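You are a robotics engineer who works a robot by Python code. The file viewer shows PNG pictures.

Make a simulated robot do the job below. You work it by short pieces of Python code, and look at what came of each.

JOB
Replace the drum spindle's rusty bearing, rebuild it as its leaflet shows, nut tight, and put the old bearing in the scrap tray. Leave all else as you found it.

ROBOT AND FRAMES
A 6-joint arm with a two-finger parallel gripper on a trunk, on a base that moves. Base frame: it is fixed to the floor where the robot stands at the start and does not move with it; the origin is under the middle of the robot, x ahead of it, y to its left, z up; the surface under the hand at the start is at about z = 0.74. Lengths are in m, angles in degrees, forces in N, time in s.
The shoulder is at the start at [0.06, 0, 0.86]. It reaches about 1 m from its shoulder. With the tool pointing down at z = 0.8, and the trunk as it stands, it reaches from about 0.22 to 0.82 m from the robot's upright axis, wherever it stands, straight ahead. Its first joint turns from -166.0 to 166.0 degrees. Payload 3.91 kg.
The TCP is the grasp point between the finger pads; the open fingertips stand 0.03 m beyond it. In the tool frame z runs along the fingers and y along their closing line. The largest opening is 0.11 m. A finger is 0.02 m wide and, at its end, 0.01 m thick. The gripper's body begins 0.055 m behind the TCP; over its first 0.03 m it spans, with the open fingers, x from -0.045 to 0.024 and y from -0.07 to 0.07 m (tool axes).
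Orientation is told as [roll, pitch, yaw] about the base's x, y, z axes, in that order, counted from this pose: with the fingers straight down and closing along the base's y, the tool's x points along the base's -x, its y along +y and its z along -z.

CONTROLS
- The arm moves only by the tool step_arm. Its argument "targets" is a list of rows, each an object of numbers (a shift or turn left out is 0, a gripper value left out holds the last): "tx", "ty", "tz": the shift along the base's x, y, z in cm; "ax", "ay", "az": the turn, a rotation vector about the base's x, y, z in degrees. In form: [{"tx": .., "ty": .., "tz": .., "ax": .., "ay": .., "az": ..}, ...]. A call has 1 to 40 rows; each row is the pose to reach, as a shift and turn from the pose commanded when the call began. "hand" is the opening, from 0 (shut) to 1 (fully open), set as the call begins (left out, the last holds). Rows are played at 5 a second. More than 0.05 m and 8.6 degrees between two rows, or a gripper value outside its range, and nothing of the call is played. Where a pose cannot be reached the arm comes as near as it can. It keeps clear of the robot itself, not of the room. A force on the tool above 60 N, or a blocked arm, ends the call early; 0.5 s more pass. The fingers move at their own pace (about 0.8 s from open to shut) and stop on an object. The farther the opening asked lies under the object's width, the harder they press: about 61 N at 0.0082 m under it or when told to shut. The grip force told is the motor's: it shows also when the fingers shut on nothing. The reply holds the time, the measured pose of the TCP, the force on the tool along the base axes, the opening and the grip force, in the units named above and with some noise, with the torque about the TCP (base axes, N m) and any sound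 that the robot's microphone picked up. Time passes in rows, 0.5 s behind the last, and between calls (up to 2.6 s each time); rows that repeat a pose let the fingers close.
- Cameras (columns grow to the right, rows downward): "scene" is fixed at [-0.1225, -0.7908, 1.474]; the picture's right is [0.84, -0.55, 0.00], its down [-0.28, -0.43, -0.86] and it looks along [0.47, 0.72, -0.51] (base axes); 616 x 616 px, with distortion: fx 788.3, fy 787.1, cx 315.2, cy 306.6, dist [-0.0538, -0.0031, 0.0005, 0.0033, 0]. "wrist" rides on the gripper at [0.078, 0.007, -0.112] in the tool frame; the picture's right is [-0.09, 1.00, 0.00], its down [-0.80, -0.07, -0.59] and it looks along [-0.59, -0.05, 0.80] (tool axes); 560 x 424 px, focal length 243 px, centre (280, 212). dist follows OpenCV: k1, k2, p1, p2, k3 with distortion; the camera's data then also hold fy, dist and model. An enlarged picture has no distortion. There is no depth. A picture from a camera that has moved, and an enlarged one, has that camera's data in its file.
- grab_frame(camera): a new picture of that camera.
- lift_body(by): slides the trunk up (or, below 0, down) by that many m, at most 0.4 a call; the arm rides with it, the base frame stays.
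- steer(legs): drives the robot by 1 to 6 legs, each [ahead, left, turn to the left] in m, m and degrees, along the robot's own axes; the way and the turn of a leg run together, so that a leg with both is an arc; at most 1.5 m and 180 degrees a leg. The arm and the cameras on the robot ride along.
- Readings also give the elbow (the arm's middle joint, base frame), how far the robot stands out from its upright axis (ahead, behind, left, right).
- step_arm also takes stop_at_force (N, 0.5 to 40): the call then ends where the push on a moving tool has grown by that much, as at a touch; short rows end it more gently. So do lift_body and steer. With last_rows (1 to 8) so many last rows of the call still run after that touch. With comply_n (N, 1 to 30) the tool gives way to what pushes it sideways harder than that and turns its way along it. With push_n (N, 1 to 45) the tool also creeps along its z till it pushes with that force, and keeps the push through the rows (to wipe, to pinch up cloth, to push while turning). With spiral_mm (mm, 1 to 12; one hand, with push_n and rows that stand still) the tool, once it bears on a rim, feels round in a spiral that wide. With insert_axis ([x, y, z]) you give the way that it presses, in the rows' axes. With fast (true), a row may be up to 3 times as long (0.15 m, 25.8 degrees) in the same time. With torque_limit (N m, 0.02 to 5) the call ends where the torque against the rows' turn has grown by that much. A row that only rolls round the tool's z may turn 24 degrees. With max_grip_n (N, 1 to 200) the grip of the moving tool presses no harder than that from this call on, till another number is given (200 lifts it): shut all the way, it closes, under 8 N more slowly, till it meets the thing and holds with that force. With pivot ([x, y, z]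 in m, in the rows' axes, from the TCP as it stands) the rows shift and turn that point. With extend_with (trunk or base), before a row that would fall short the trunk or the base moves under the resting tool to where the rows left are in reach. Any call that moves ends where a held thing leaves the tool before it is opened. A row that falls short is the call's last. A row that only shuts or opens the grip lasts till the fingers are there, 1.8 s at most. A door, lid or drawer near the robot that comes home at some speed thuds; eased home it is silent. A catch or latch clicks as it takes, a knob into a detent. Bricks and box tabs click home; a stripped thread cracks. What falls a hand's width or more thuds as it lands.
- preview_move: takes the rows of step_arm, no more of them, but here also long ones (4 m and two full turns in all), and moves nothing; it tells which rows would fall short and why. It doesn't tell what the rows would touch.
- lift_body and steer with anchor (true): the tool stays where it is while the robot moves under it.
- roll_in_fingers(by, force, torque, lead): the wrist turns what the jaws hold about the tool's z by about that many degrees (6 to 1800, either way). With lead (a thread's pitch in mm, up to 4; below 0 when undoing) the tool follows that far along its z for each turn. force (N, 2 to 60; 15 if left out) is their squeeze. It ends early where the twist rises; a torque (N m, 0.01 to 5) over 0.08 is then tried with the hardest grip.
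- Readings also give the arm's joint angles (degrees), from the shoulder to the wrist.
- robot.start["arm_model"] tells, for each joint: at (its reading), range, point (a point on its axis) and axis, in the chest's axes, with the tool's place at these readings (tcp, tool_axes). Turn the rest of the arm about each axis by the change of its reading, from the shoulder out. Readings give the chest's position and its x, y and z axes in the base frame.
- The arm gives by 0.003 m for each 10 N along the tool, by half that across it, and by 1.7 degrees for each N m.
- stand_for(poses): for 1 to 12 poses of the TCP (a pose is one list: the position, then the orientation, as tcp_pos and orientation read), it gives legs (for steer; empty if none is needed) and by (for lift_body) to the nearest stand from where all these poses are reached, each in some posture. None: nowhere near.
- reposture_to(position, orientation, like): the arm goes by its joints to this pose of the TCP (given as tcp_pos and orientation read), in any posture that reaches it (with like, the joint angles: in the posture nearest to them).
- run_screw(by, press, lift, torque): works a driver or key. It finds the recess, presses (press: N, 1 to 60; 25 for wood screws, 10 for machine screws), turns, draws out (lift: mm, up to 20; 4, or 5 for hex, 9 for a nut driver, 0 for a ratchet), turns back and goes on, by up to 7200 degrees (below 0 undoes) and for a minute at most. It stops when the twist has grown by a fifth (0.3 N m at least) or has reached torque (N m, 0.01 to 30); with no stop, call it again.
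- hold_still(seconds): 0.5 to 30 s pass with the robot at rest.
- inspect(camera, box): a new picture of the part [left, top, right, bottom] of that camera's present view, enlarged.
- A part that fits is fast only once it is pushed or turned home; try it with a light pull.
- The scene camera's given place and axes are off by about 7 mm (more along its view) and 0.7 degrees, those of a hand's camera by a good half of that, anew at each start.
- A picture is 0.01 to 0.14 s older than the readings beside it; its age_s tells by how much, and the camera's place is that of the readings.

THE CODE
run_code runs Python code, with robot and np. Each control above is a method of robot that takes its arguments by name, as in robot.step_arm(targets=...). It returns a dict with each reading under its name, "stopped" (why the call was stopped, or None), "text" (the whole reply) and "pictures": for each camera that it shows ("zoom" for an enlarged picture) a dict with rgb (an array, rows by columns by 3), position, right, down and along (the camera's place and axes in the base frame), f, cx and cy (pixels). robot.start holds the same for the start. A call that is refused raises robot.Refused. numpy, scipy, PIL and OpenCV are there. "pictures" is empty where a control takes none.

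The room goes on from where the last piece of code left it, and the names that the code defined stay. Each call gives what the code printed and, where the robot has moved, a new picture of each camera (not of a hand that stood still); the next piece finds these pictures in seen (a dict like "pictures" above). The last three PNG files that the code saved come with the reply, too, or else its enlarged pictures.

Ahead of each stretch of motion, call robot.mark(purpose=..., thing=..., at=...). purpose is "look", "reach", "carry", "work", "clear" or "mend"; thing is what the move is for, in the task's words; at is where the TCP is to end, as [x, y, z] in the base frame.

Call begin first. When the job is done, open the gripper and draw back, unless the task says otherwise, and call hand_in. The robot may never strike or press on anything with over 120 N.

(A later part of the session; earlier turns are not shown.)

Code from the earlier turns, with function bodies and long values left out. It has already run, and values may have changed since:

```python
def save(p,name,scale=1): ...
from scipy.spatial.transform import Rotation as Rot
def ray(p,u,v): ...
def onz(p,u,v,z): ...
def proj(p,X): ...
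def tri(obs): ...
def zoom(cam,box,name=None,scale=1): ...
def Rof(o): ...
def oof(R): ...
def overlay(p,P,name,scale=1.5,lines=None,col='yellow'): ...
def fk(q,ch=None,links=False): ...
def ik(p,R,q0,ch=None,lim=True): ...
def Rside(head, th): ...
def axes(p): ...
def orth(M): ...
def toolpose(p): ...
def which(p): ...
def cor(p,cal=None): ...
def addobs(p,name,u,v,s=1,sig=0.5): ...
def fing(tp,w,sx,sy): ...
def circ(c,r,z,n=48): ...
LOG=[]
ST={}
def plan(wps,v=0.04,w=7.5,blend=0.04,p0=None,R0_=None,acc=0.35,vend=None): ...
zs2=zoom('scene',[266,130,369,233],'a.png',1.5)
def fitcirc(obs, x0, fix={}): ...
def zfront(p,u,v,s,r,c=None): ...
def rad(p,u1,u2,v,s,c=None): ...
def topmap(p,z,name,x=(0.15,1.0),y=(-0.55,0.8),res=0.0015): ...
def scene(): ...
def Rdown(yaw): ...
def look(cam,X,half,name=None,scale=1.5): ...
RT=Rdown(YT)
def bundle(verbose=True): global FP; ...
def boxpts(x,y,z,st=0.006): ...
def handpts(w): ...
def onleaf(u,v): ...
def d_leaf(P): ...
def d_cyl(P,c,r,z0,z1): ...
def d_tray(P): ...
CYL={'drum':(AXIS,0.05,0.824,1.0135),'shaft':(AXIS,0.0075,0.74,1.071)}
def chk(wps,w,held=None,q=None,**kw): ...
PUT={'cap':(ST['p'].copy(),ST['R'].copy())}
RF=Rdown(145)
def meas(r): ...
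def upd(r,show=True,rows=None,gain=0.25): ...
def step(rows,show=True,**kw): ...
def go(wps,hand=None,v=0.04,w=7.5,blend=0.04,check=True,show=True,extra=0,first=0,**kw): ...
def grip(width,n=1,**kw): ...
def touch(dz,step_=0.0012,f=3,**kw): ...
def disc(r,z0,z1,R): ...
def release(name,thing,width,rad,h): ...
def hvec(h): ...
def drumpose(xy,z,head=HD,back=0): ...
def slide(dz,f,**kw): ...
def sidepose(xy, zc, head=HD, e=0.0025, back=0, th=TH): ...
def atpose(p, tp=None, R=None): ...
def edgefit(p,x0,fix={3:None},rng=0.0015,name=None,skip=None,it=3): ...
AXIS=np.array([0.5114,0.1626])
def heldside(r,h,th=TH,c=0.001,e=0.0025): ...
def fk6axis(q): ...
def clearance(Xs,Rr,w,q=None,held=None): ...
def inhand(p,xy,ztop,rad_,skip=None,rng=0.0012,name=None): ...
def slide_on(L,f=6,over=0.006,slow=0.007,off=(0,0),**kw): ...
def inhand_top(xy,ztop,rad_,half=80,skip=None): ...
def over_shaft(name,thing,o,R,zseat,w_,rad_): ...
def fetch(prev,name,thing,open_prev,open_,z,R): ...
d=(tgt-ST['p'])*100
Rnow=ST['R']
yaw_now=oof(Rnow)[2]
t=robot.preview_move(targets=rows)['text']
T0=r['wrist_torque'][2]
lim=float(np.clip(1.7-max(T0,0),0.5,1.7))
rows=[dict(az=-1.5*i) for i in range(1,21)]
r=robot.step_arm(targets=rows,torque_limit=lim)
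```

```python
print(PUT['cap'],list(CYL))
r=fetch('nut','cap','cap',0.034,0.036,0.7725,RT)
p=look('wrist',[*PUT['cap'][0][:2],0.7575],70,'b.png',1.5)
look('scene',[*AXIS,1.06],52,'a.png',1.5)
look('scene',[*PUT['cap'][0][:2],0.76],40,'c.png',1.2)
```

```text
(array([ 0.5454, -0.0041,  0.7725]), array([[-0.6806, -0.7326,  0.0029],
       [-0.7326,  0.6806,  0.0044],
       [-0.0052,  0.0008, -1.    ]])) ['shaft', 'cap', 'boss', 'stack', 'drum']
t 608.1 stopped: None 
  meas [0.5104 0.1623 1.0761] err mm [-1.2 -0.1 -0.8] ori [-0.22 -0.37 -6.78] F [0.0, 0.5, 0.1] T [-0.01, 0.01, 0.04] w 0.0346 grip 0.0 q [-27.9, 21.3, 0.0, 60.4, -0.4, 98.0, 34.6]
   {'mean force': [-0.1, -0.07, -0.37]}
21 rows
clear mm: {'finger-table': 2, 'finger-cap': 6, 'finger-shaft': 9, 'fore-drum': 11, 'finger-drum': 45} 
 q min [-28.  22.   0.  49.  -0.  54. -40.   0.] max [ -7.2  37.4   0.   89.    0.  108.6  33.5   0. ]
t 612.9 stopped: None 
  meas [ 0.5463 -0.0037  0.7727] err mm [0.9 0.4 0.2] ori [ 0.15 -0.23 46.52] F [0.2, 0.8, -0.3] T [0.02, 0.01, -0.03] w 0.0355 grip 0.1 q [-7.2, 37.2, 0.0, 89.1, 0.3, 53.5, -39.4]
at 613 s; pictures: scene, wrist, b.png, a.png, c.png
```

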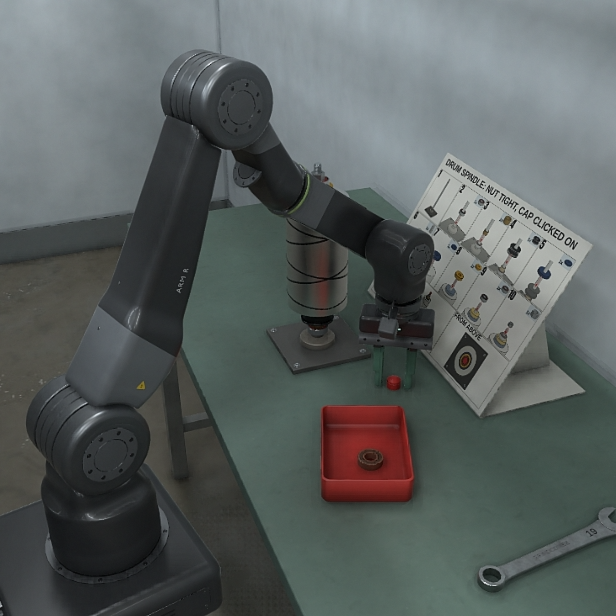

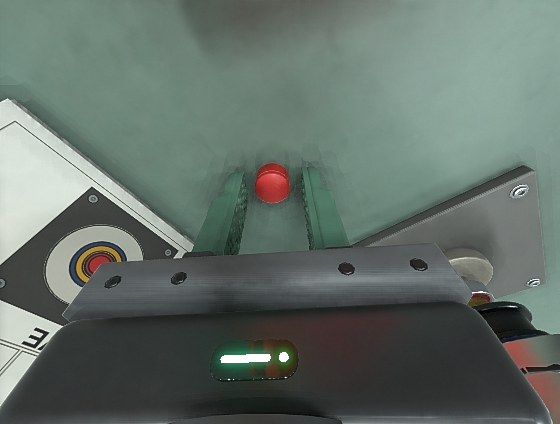

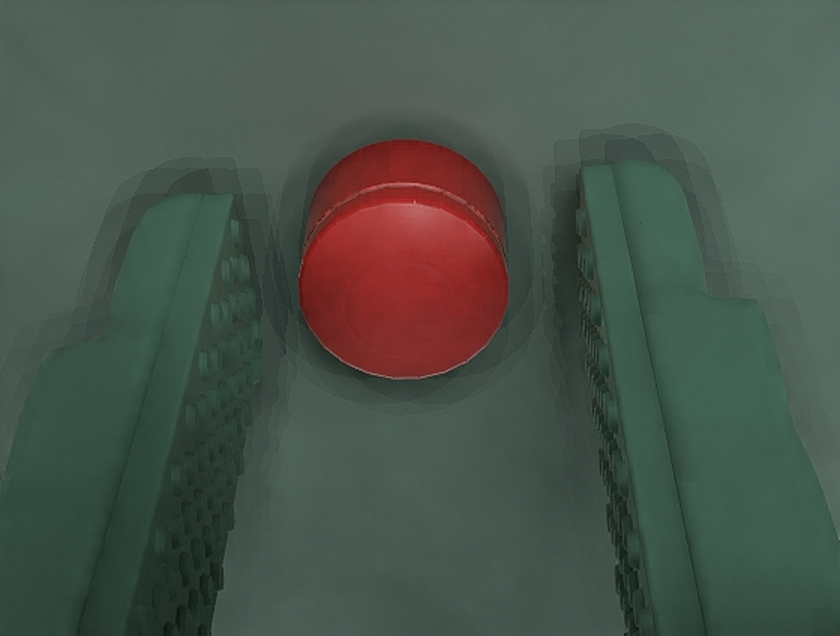

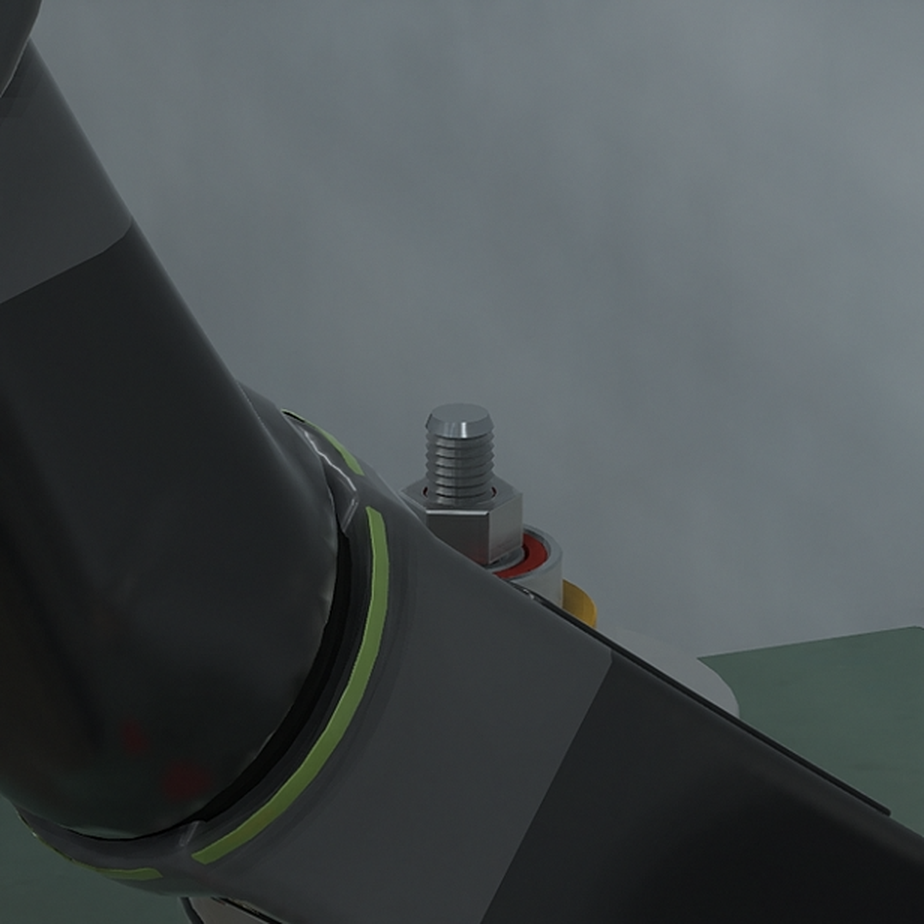

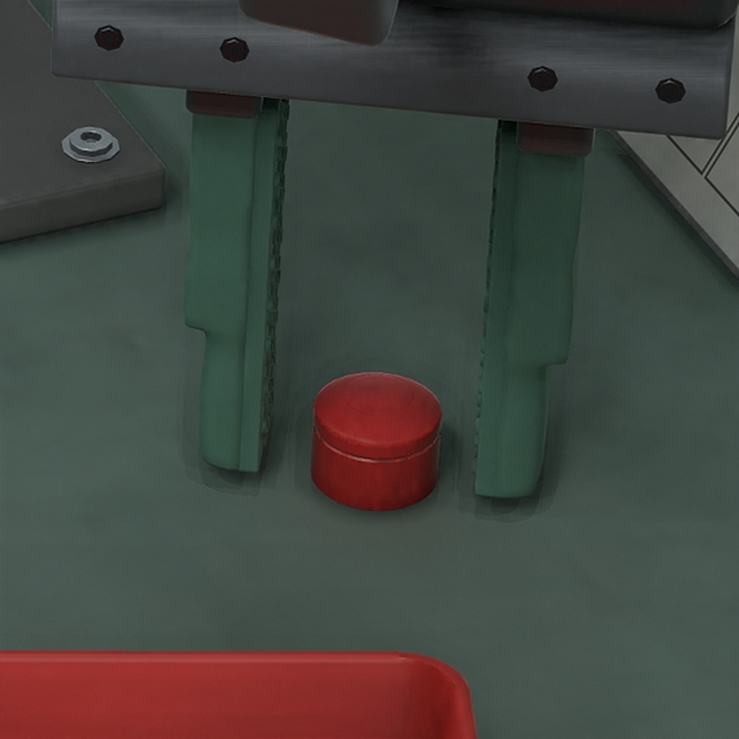

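```python
robot.mark(purpose='reach',thing='cap',at=[*ST['p']])
r=grip(0.0)
o=inhand_top(PUT['cap'][0][:2],0.7545,0.011,half=50)
p=look('wrist',[*PUT['cap'][0][:2],0.7545],50,'b.png',1.5)
x,n=edgefit(atpose(p,ST['m']),[*(ST['m']+ST['mR']@o),0.011],fix={3:None},rng=0.001) if False else (None,None)
```

```text
t 614.3 stopped: None 
  meas [ 0.546  -0.0035  0.7729] err mm [0.3 0.5 0.3] ori [ 0.18 -0.16 46.52] F [0.3, -0.7, 1.0] T [0.01, 0.03, 0.04] w 0.0209 grip 60.5 q [-7.3, 37.2, 0.0, 89.1, 0.2, 53.6, -39.4]
   {'mean force': [0.03, -0.06, 0.19]}
in tool [0.0019 0.     0.0184] r 0.0107 90
at 614 s; pictures: scene, wrist, b.png
```

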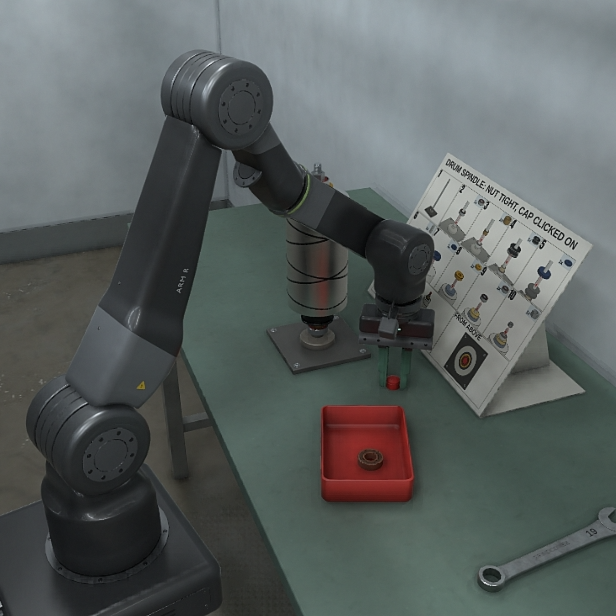

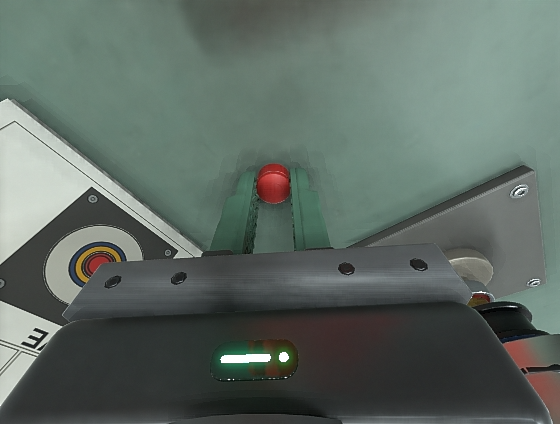

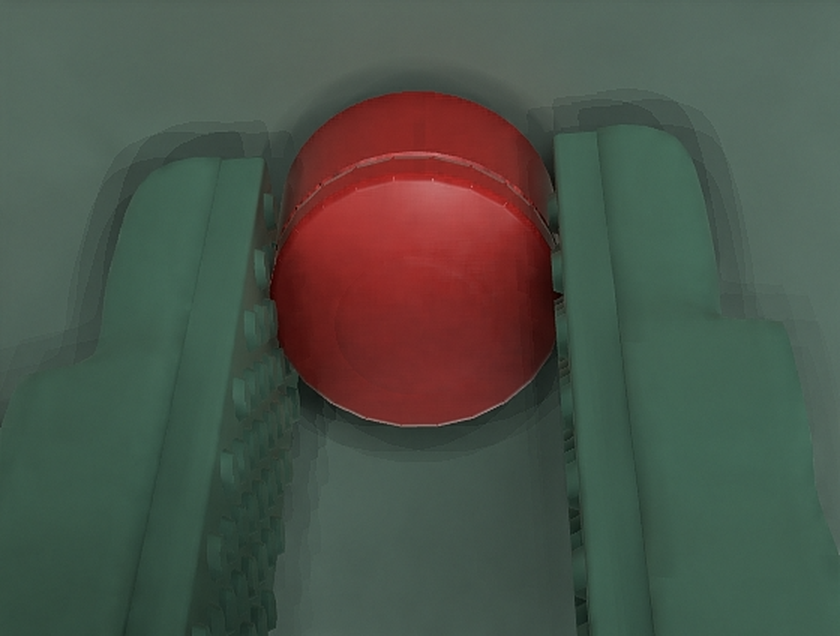

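```python
pp=atpose(p,ST['m'])
for z_,sk in ((0.7545,None),(0.7555,None)):
    x,n=edgefit(pp,[*(ST['m']+ST['mR']@o)[:2],z_,0.0107],fix={2:None},rng=0.001);print(z_,ST['mR'].T@(x[:3]-ST['m']),x[3],n)
x,n=edgefit(pp,[*(ST['m']+ST['mR']@o)[:2],0.740,0.011],fix={2:None,3:None},rng=0.0015,skip=[(290,165)]);ob=ST['mR'].T@(x[:3]-ST['m']);print('bottom',ob,n)
oc=np.array([np.clip(0.5*(o[0]+ob[0]),0.0008,0.0025),0,0.03]);print(oc)
CYL.pop('cap',None)
tgt=AXIS-(RF@oc)[:2]
wps=[(np.r_[ST['p'][:2],0.83],ST['R']),(np.r_[ST['p'][:2],1.135],RF),(np.r_[tgt,1.135],RF),(np.r_[tgt,1.112],RF)]
bl=[0.02,0.07,0.017];vv=[0.025,0.04,0.035,0.02]
chk(wps,0.021,held=disc(0.011,-0.033,-0.015,RF),blend=bl,v=vv)
```

```text
0.7545 [0.0019 0.     0.0184] 0.010727260818672833 97
0.7555 [0.0025 0.0001 0.0174] 0.010645186718744528 96
bottom [ 0.0016 -0.0001  0.0329] 41
[0.0017 0.     0.03  ]
23 rows
clear mm: {'held-shaft': 7, 'finger-shaft': 10, 'fore-drum': 11, 'held-table': 12, 'finger-table': 15} 
 q min [ -28.   22.    0.   50.   -0.   55. -135.    0.] max [ -7.2  36.3   0.   88.4   0.1 107.9 -39.9   0. ]
at 614 s; pictures: none, as the robot has not moved
```

```python
robot.mark(purpose='carry',thing='cap',at=[*tgt,1.090])
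r=go(wps,blend=bl,v=vv)
ps=look('scene',[*AXIS,1.06],52,'a.png',1.5)
pw=look('wrist',[*AXIS,1.08],60,'b.png',1.5)
print('cap centre by pose',(ST['m']+ST['mR']@oc)[:2]-AXIS)
```

```text
t 619.4 stopped: None 
  meas [0.51   0.1646 1.1132] err mm [0.  1.  1.2] ori [  0.15  -0.26 144.16] F [0.5, 0.4, -0.7] T [0.0, 0.01, -0.04] w 0.0209 grip 60.8 q [-28.0, 21.7, 0.0, 54.1, 0.0, 104.3, -116.2]
cap centre by pose [-0.0002  0.001 ]
at 619 s; pictures: scene, wrist, a.png, b.png
```

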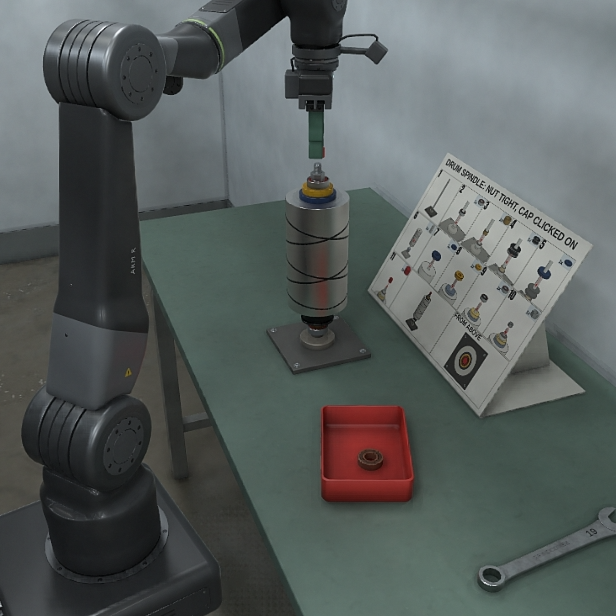

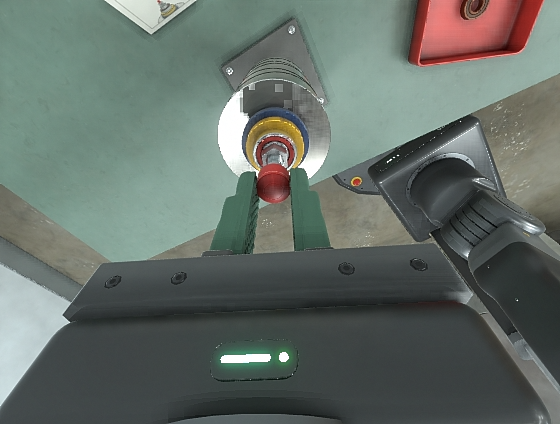

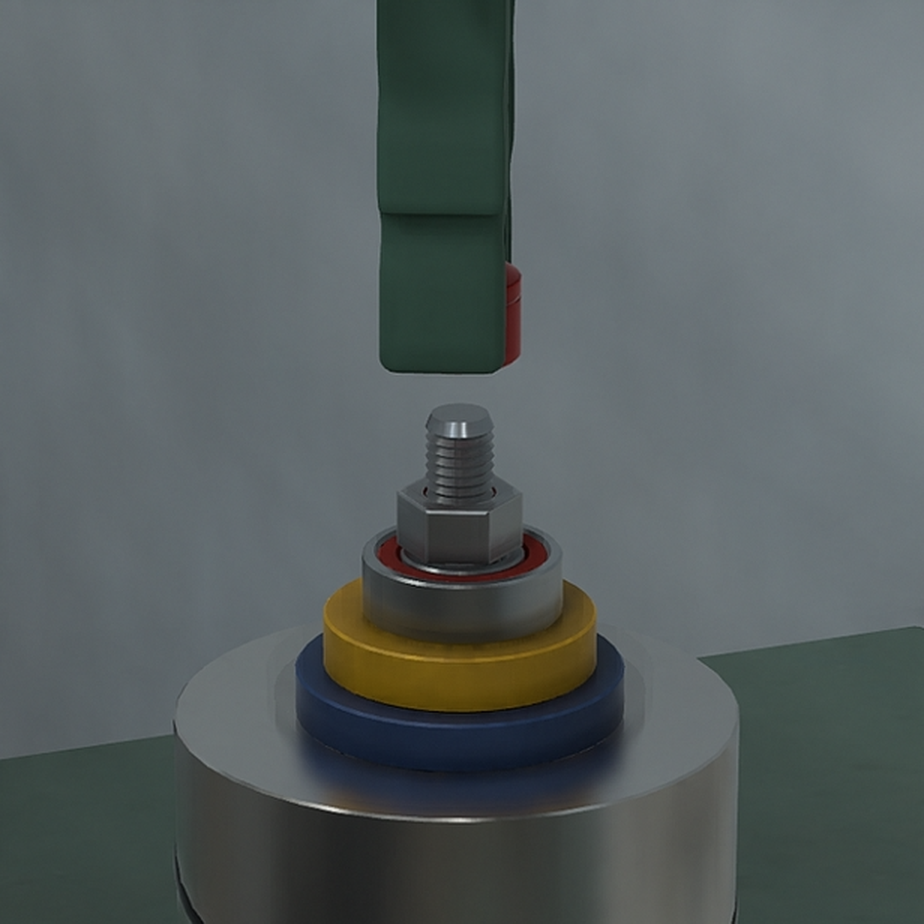

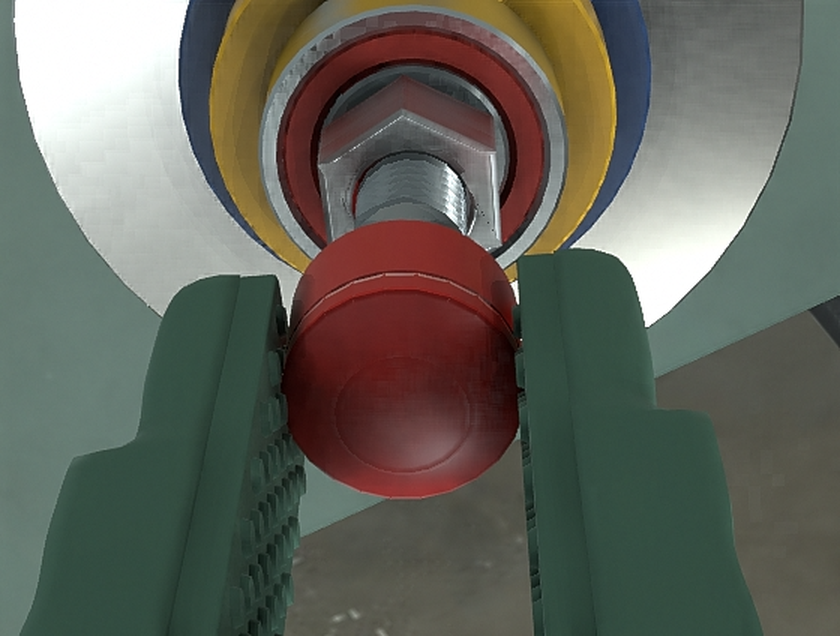

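```python
robot.mark(purpose='carry',thing='cap',at=[0.5101,0.1637,1.090])
zs=[0.2,0.5,0.75]+list(np.arange(0.95,2.61,0.15))
off=(0.0001,-0.0007)
rows=[dict(tz=-float(a),tx=off[0]*100*min(1,a/0.5),ty=off[1]*100*min(1,a/0.5)) for a in zs]
r=robot.step_arm(targets=rows,stop_at_force=6);upd(r);print(r['text'][:400])
ps=look('scene',[*AXIS,1.06],52,'a.png',1.5)
pw=look('wrist',[*AXIS,1.07],60,'b.png',1.5)
```

```text
t 622.6 stopped: stopped in row 14: the force on the tool changed by as much as was asked; the commanded pose now lies on the row's line, as far along as the tool got 
  meas [0.5099 0.1643 1.0931] err mm [ -0.1   0.5 -19.2] ori [  0.11  -0.17 144.27] F [0.4, 0.9, 2.1] T [-0.02, -0.03, -0.01] w 0.0209 grip 61.3 q [-27.9, 21.5, 0.0, 57.5, 0.0, 101.1, -116.3]
time_s: 622.6
tcp_pos: [0.5096, 0.1655, 1.0922]
orientation: [0.3, -0.2, 144.2]
wrist_force: [0.4, 0.9, 2.1]
wrist_torque: [-0.02, -0.03, -0.01]
gripper_width: 0.0209
grip_force: 61.3
joint angles: [-27.9, 21.5, 0.0, 57.5, 0.0, 101.1, -116.3]
elbow: [0.1564, 0.0482, 1.2802]
joints allow a turn about the tool's z of: [280.0, -50.0]
trunk travel left (down, up): [-0.275, 0.265]
robot x, y, heading:
at 623 s; pictures: scene, wrist, a.png, b.png
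```

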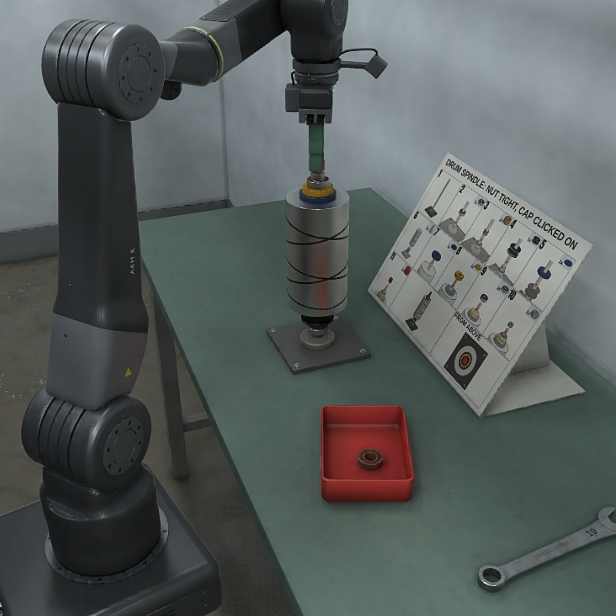

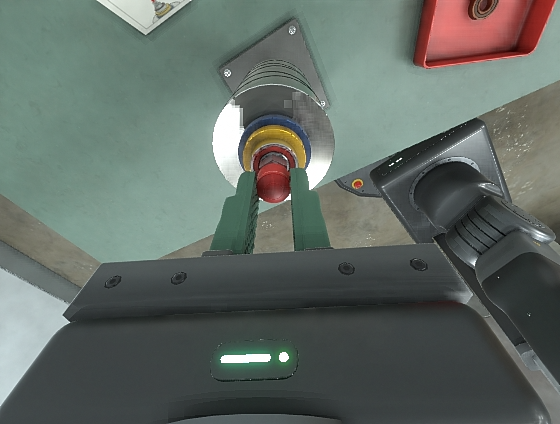

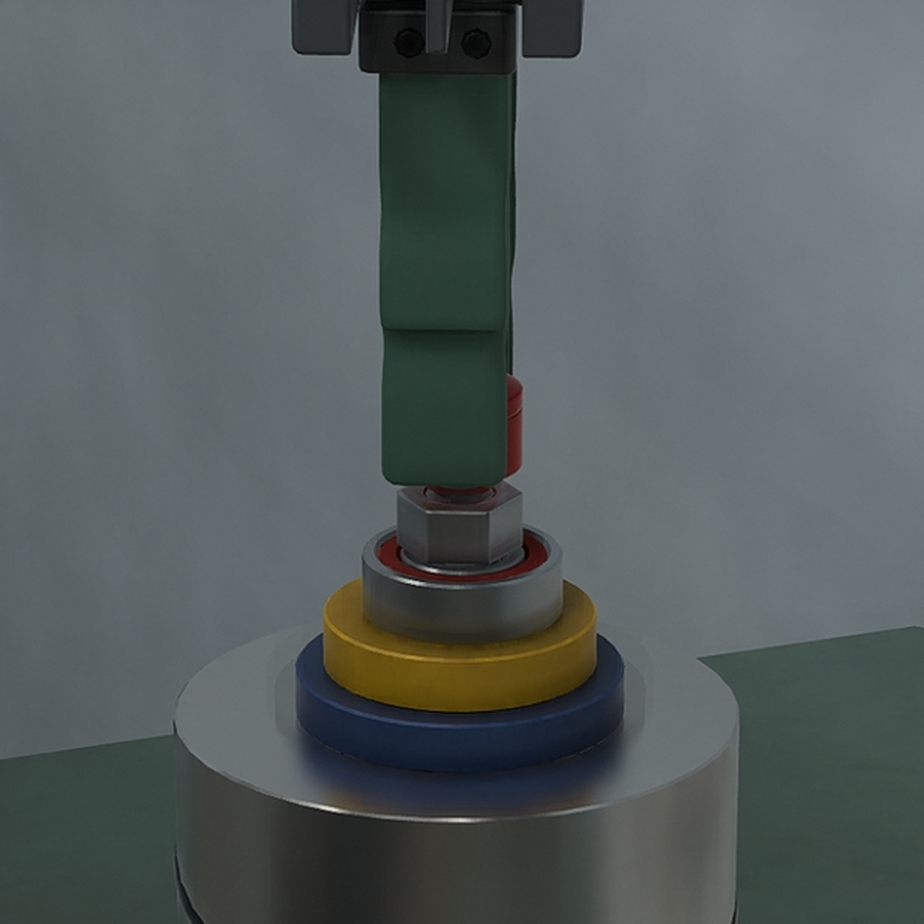

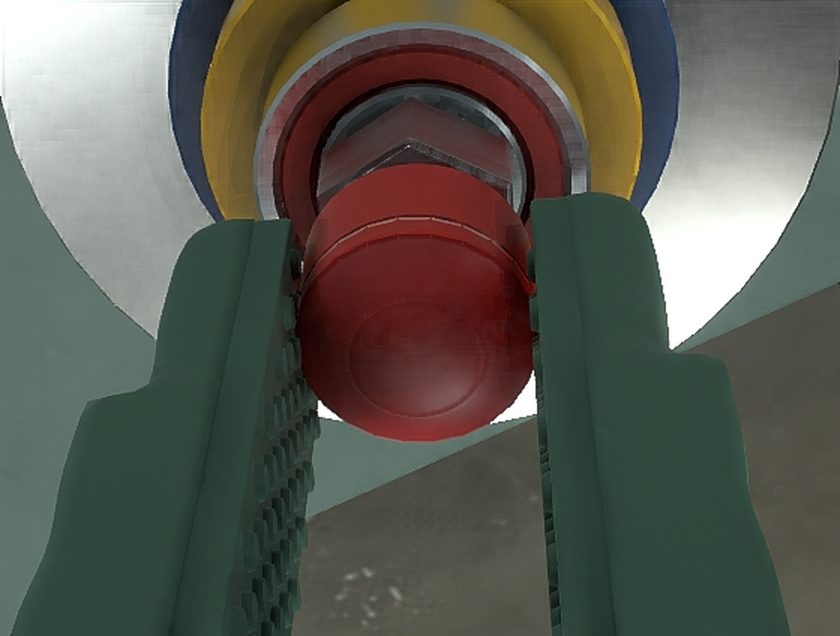

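```python
robot.mark(purpose='work',thing='cap',at=[0.5099,0.1641,1.090])
rows=[dict(tz=-0.1*i) for i in range(1,15)]
r=robot.step_arm(targets=rows,stop_at_force=28);upd(r);print(r['text'])
ps=look('scene',[*AXIS,1.06],52,'a.png',1.5)
pw=look('wrist',[*AXIS,1.07],60,'b.png',1.5)
```

```text
t 626.2 stopped: stopped in row 14: the force on the tool changed by as much as was asked; the commanded pose now lies on the row's line, as far along as the tool got 
  meas [0.5095 0.1637 1.0921] err mm [-0.4 -0.6 -1. ] ori [  0.16  -0.06 144.31] F [-0.5, 0.4, 0.4] T [-0.04, 0.09, 0.01] w 0.0209 grip 60.8 q [-27.9, 21.5, 0.0, 57.6, 0.0, 101.0, -116.4]
   {'heard': 'snap'}
time_s: 626.2
tcp_pos: [0.5083, 0.1642, 1.0915]
orientation: [0.3, -0.1, 144.4]
wrist_force: [-0.5, 0.4, 0.4]
wrist_torque: [-0.04, 0.09, 0.01]
gripper_width: 0.0209
grip_force: 60.8
joint angles: [-27.9, 21.5, 0.0, 57.6, 0.0, 101.0, -116.4]
elbow: [0.1564, 0.0482, 1.2802]
joints allow a turn about the tool's z of: [280.0, -50.0]
trunk travel left (down, up): [-0.275, 0.265]
robot x, y, heading: [0.0015, 0.0006, -0.1]
stands out: [0.595, 0.28, 0.28, 0.28]
chest position: [0.0007, 0.0003, 0.8597]
chest axes: [[1.0, 0.0, -0.0007], [0.0, 1.0, -0.0006], [0.0007, 0.0006, 1.0]]
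heard: snap
stopped in row 14: the force on the tool changed by as much as was asked; the commanded pose now lies on the row's line, as far along as the tool got
at 626 s; pictures: scene, wrist, a.png, b.png
```

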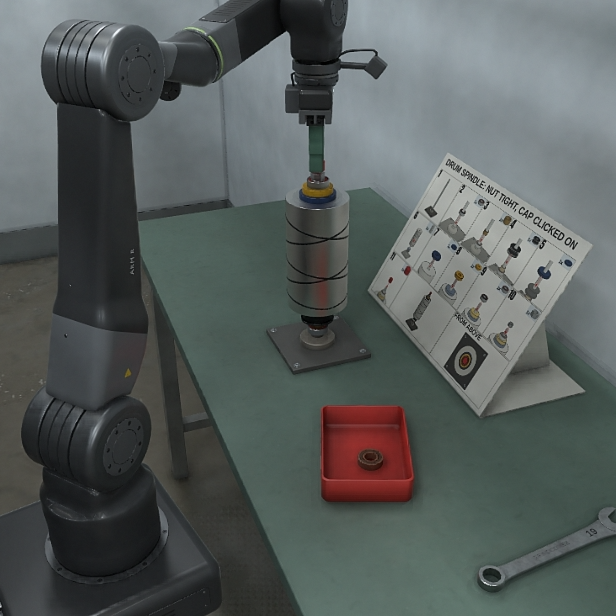

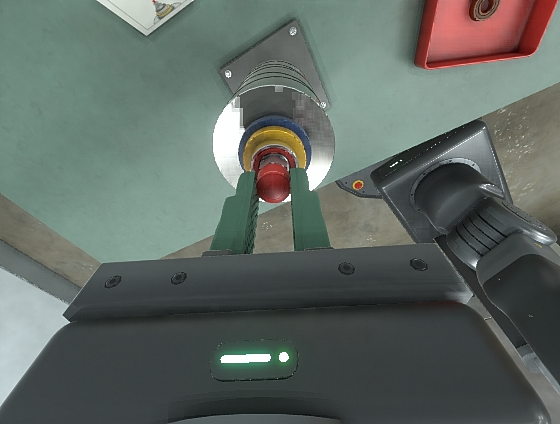

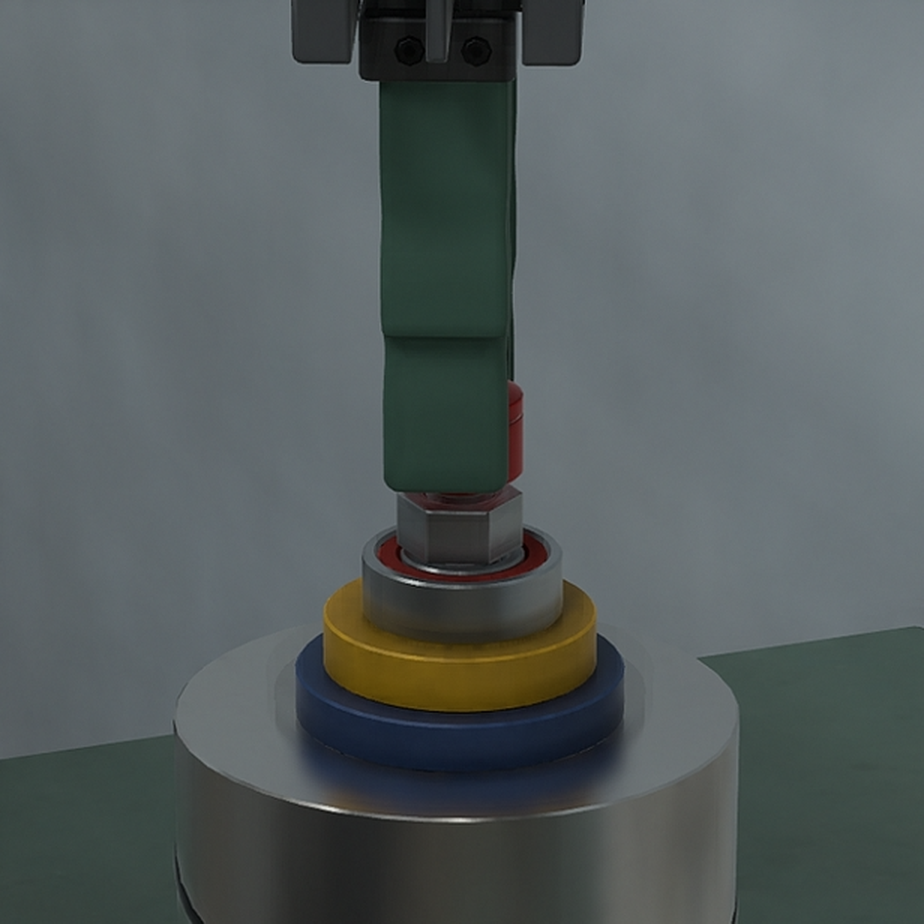

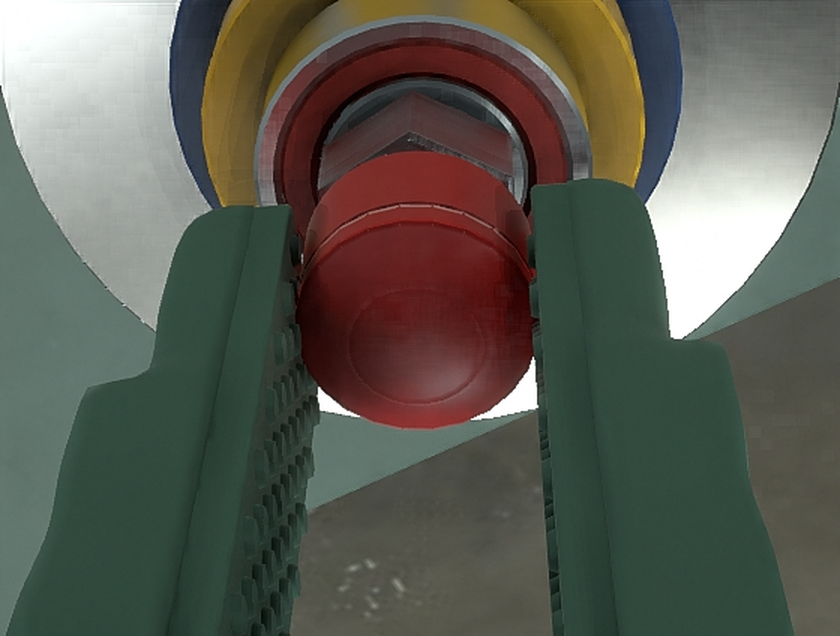

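```python
robot.mark(purpose='work',thing='cap',at=[0.5095,0.1637,1.093])
rows=[dict(tz=0.05*i) for i in range(1,9)]
r=robot.step_arm(targets=rows,stop_at_force=3.5);upd(r);print(r['text'])
ps=look('scene',[*AXIS,1.06],52,'a.png',1.5)
```

```text
t 627.8 stopped: stopped in row 5: the force on the tool changed by as much as was asked; the commanded pose now lies on the row's line, as far along as the tool got 
  meas [0.5094 0.1638 1.0921] err mm [-0.1  0.1  0. ] ori [  0.15   0.07 144.3 ] F [2.3, -0.4, -1.1] T [-0.04, 0.01, 0.0] w 0.0209 grip 60.8 q [-28.0, 21.4, 0.0, 57.8, -0.1, 100.8, -116.3]
time_s: 627.8
tcp_pos: [0.5082, 0.1643, 1.0915]
orientation: [0.1, 0.1, 144.3]
wrist_force: [2.3, -0.4, -1.1]
wrist_torque: [-0.04, 0.01, 0.0]
gripper_width: 0.0209
grip_force: 60.8
joint angles: [-28.0, 21.4, 0.0, 57.8, -0.1, 100.8, -116.3]
elbow: [0.1538, 0.0496, 1.2788]
joints allow a turn about the tool's z of: [280.0, -50.0]
trunk travel left (down, up): [-0.275, 0.265]
robot x, y, heading: [0.0016, 0.0006, -0.1]
stands out: [0.595, 0.28, 0.28, 0.28]
chest position: [0.0012, 0.0003, 0.86]
chest axes: [[1.0, 0.0, -0.0011], [0.0, 1.0, -0.0005], [0.0011, 0.0005, 1.0]]
stopped in row 5: the force on the tool changed by as much as was asked; the commanded pose now lies on the row's line, as far along as the tool got
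at 628 s; pictures: scene, wrist, a.png
```

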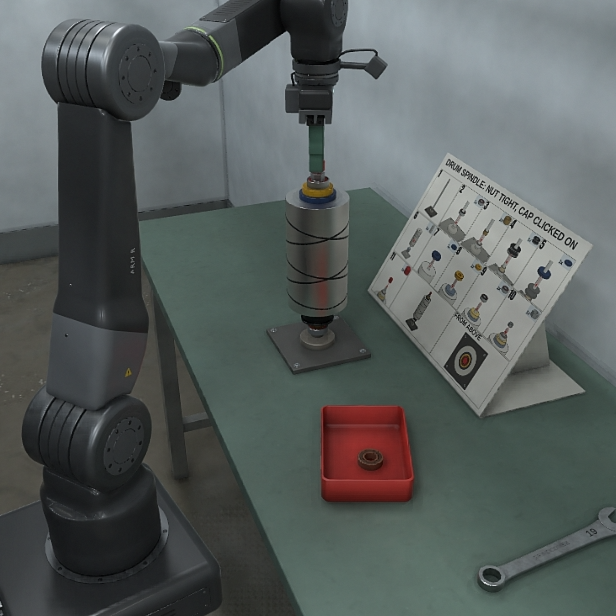

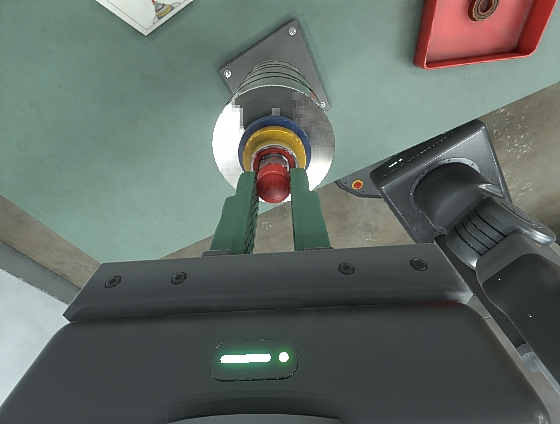

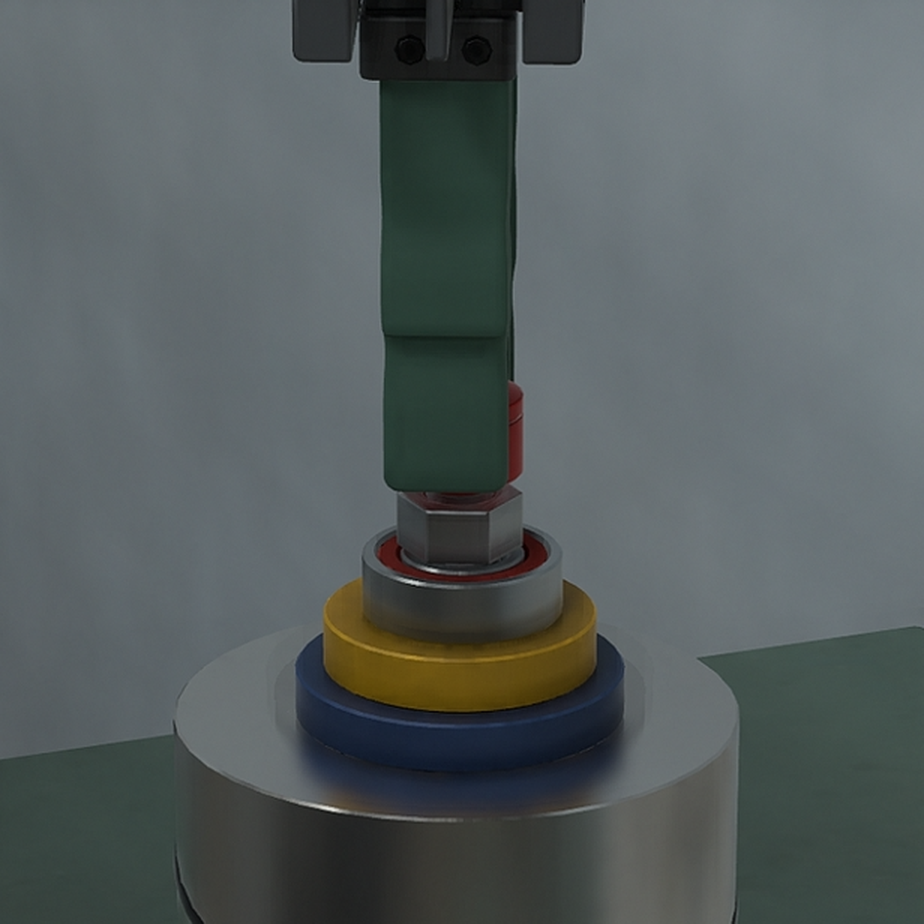

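```python
end=np.array([0.44,0.10,1.19])
robot.mark(purpose='clear',thing='cap',at=[*end])
grip(0.04)
wps=[(np.r_[ST['p'][:2],1.165],ST['R']),(end,ST['R'])]
chk(wps,0.04,blend=[0.03],v=[0.025,0.03])
r=go(wps,blend=[0.03],v=[0.025,0.03],hand=0.6)
from PIL import Image
zn=robot.inspect(camera='scene',box=[266,130,369,233])['pictures']['zoom']
old=zs2['rgb'] if isinstance(zs2,dict) and 'rgb' in zs2 else zs2
Image.fromarray(np.hstack([np.asarray(old),np.asarray(zn['rgb'])])).save('a.png')
zoom('scene',[262,280,372,390],'b.png',1.5)
s0=robot.start['pictures']['scene']['rgb'];s1=robot.grab_frame(camera='scene')['pictures']['scene']['rgb']
Image.fromarray(np.hstack([s0,s1])).save('c.png')
```

```text
t 628.9 stopped: None 
  meas [0.5087 0.1642 1.0918] err mm [-0.7  0.4 -0.3] ori [  0.21   0.07 144.27] F [0.4, -0.1, 0.3] T [-0.02, 0.01, 0.0] w 0.0397 grip 0.1 q [-28.0, 21.4, 0.0, 57.8, -0.1, 100.9, -116.3]
   {'mean force': [0.26, -0.22, -0.53]}
8 rows
clear mm: {'finger-shaft': 12} 
 q min [ -28.   12.    0.   46.   -0.  103. -120.    0.] max [ -24.3   22.5    0.    55.9   -0.1  114.7 -116.4    0. ]
t 631.0 stopped: None 
  meas [0.4405 0.0997 1.1902] err mm [ 0.5 -0.3  0.2] ori [  0.17  -0.09 144.19] F [0.8, -0.3, -0.2] T [-0.01, 0.01, -0.02] w 0.0656 grip 0.1 q [-24.3, 11.8, 0.0, 53.8, -0.1, 114.5, -120.0]
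at 631 s; pictures: scene, wrist, a.png, b.png, c.png
```

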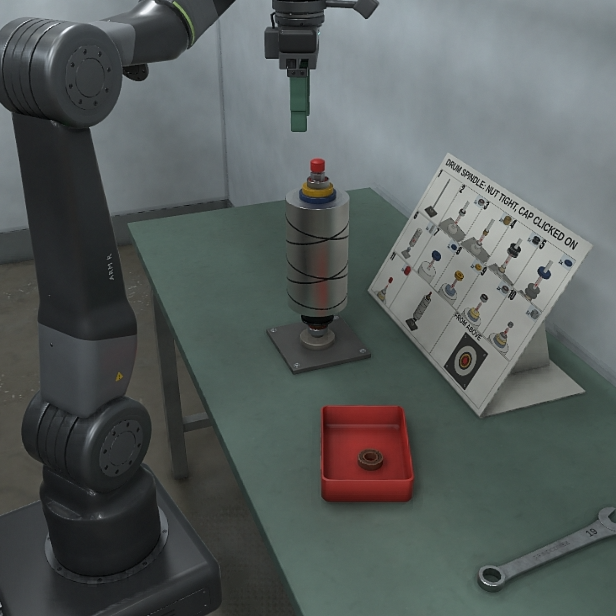

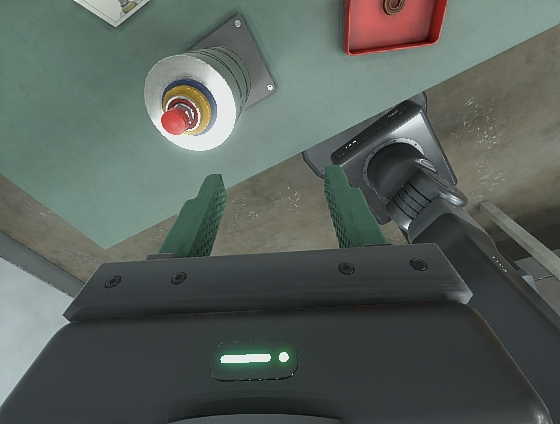

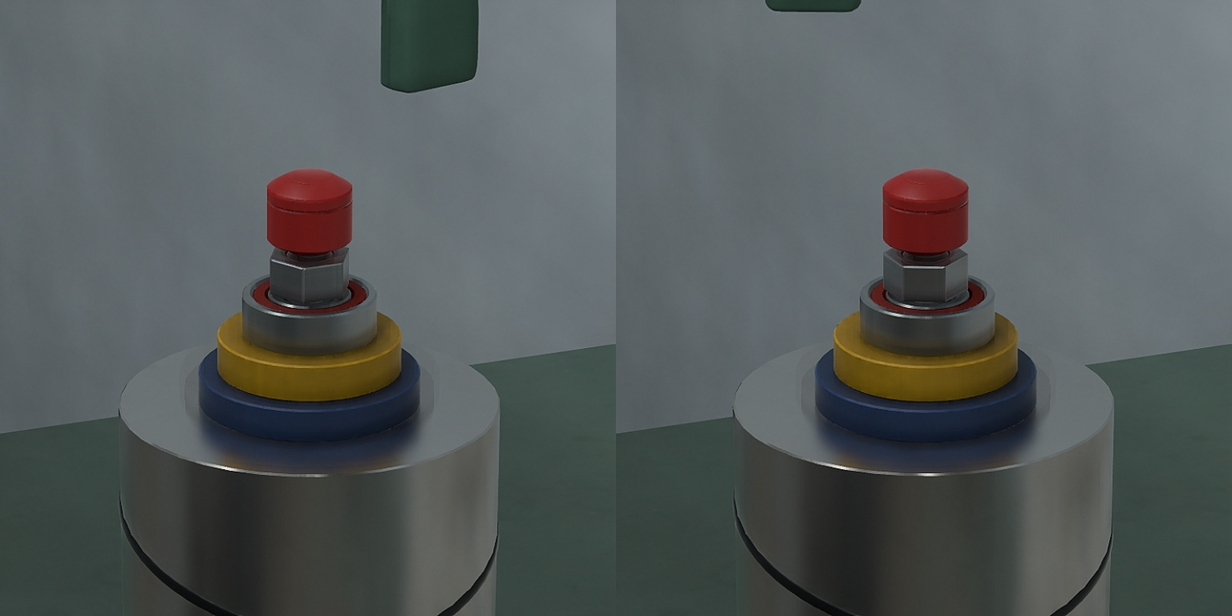

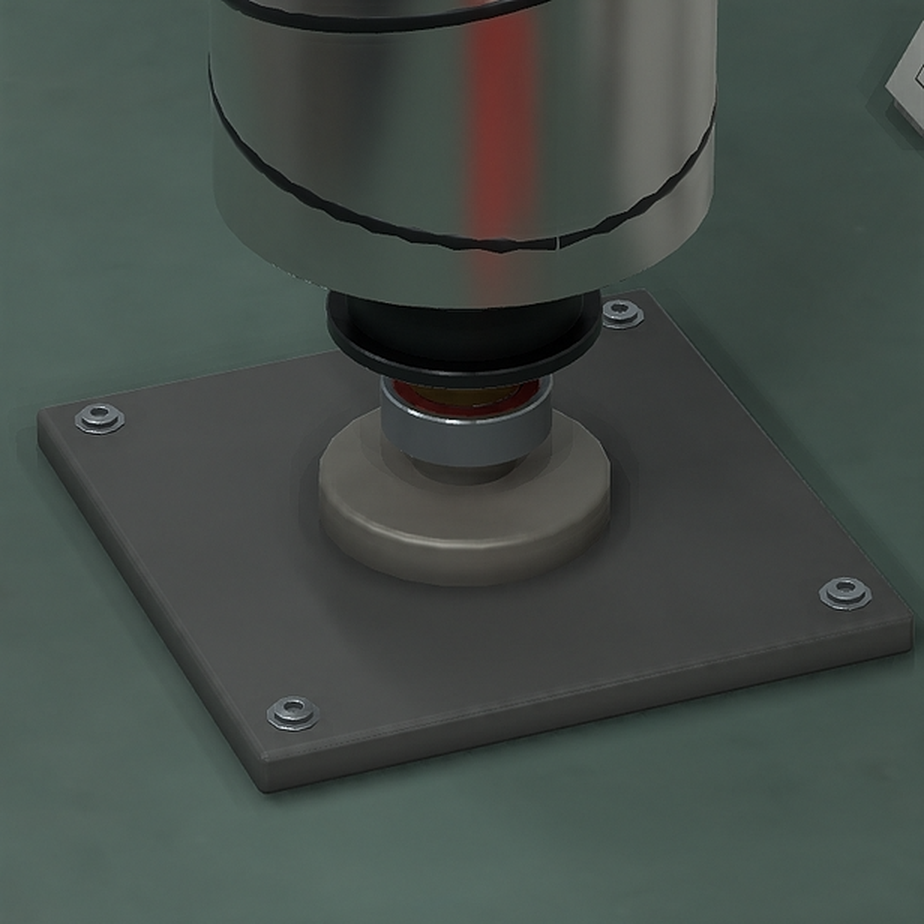

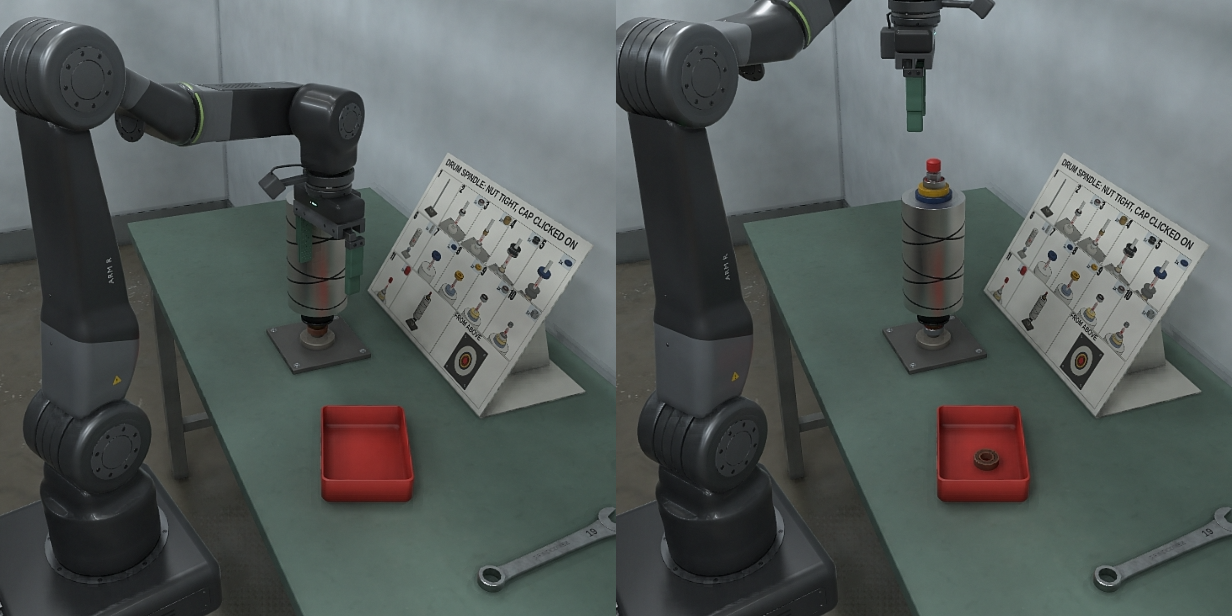

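Request:
hand_in()

```text
Handed in.
```

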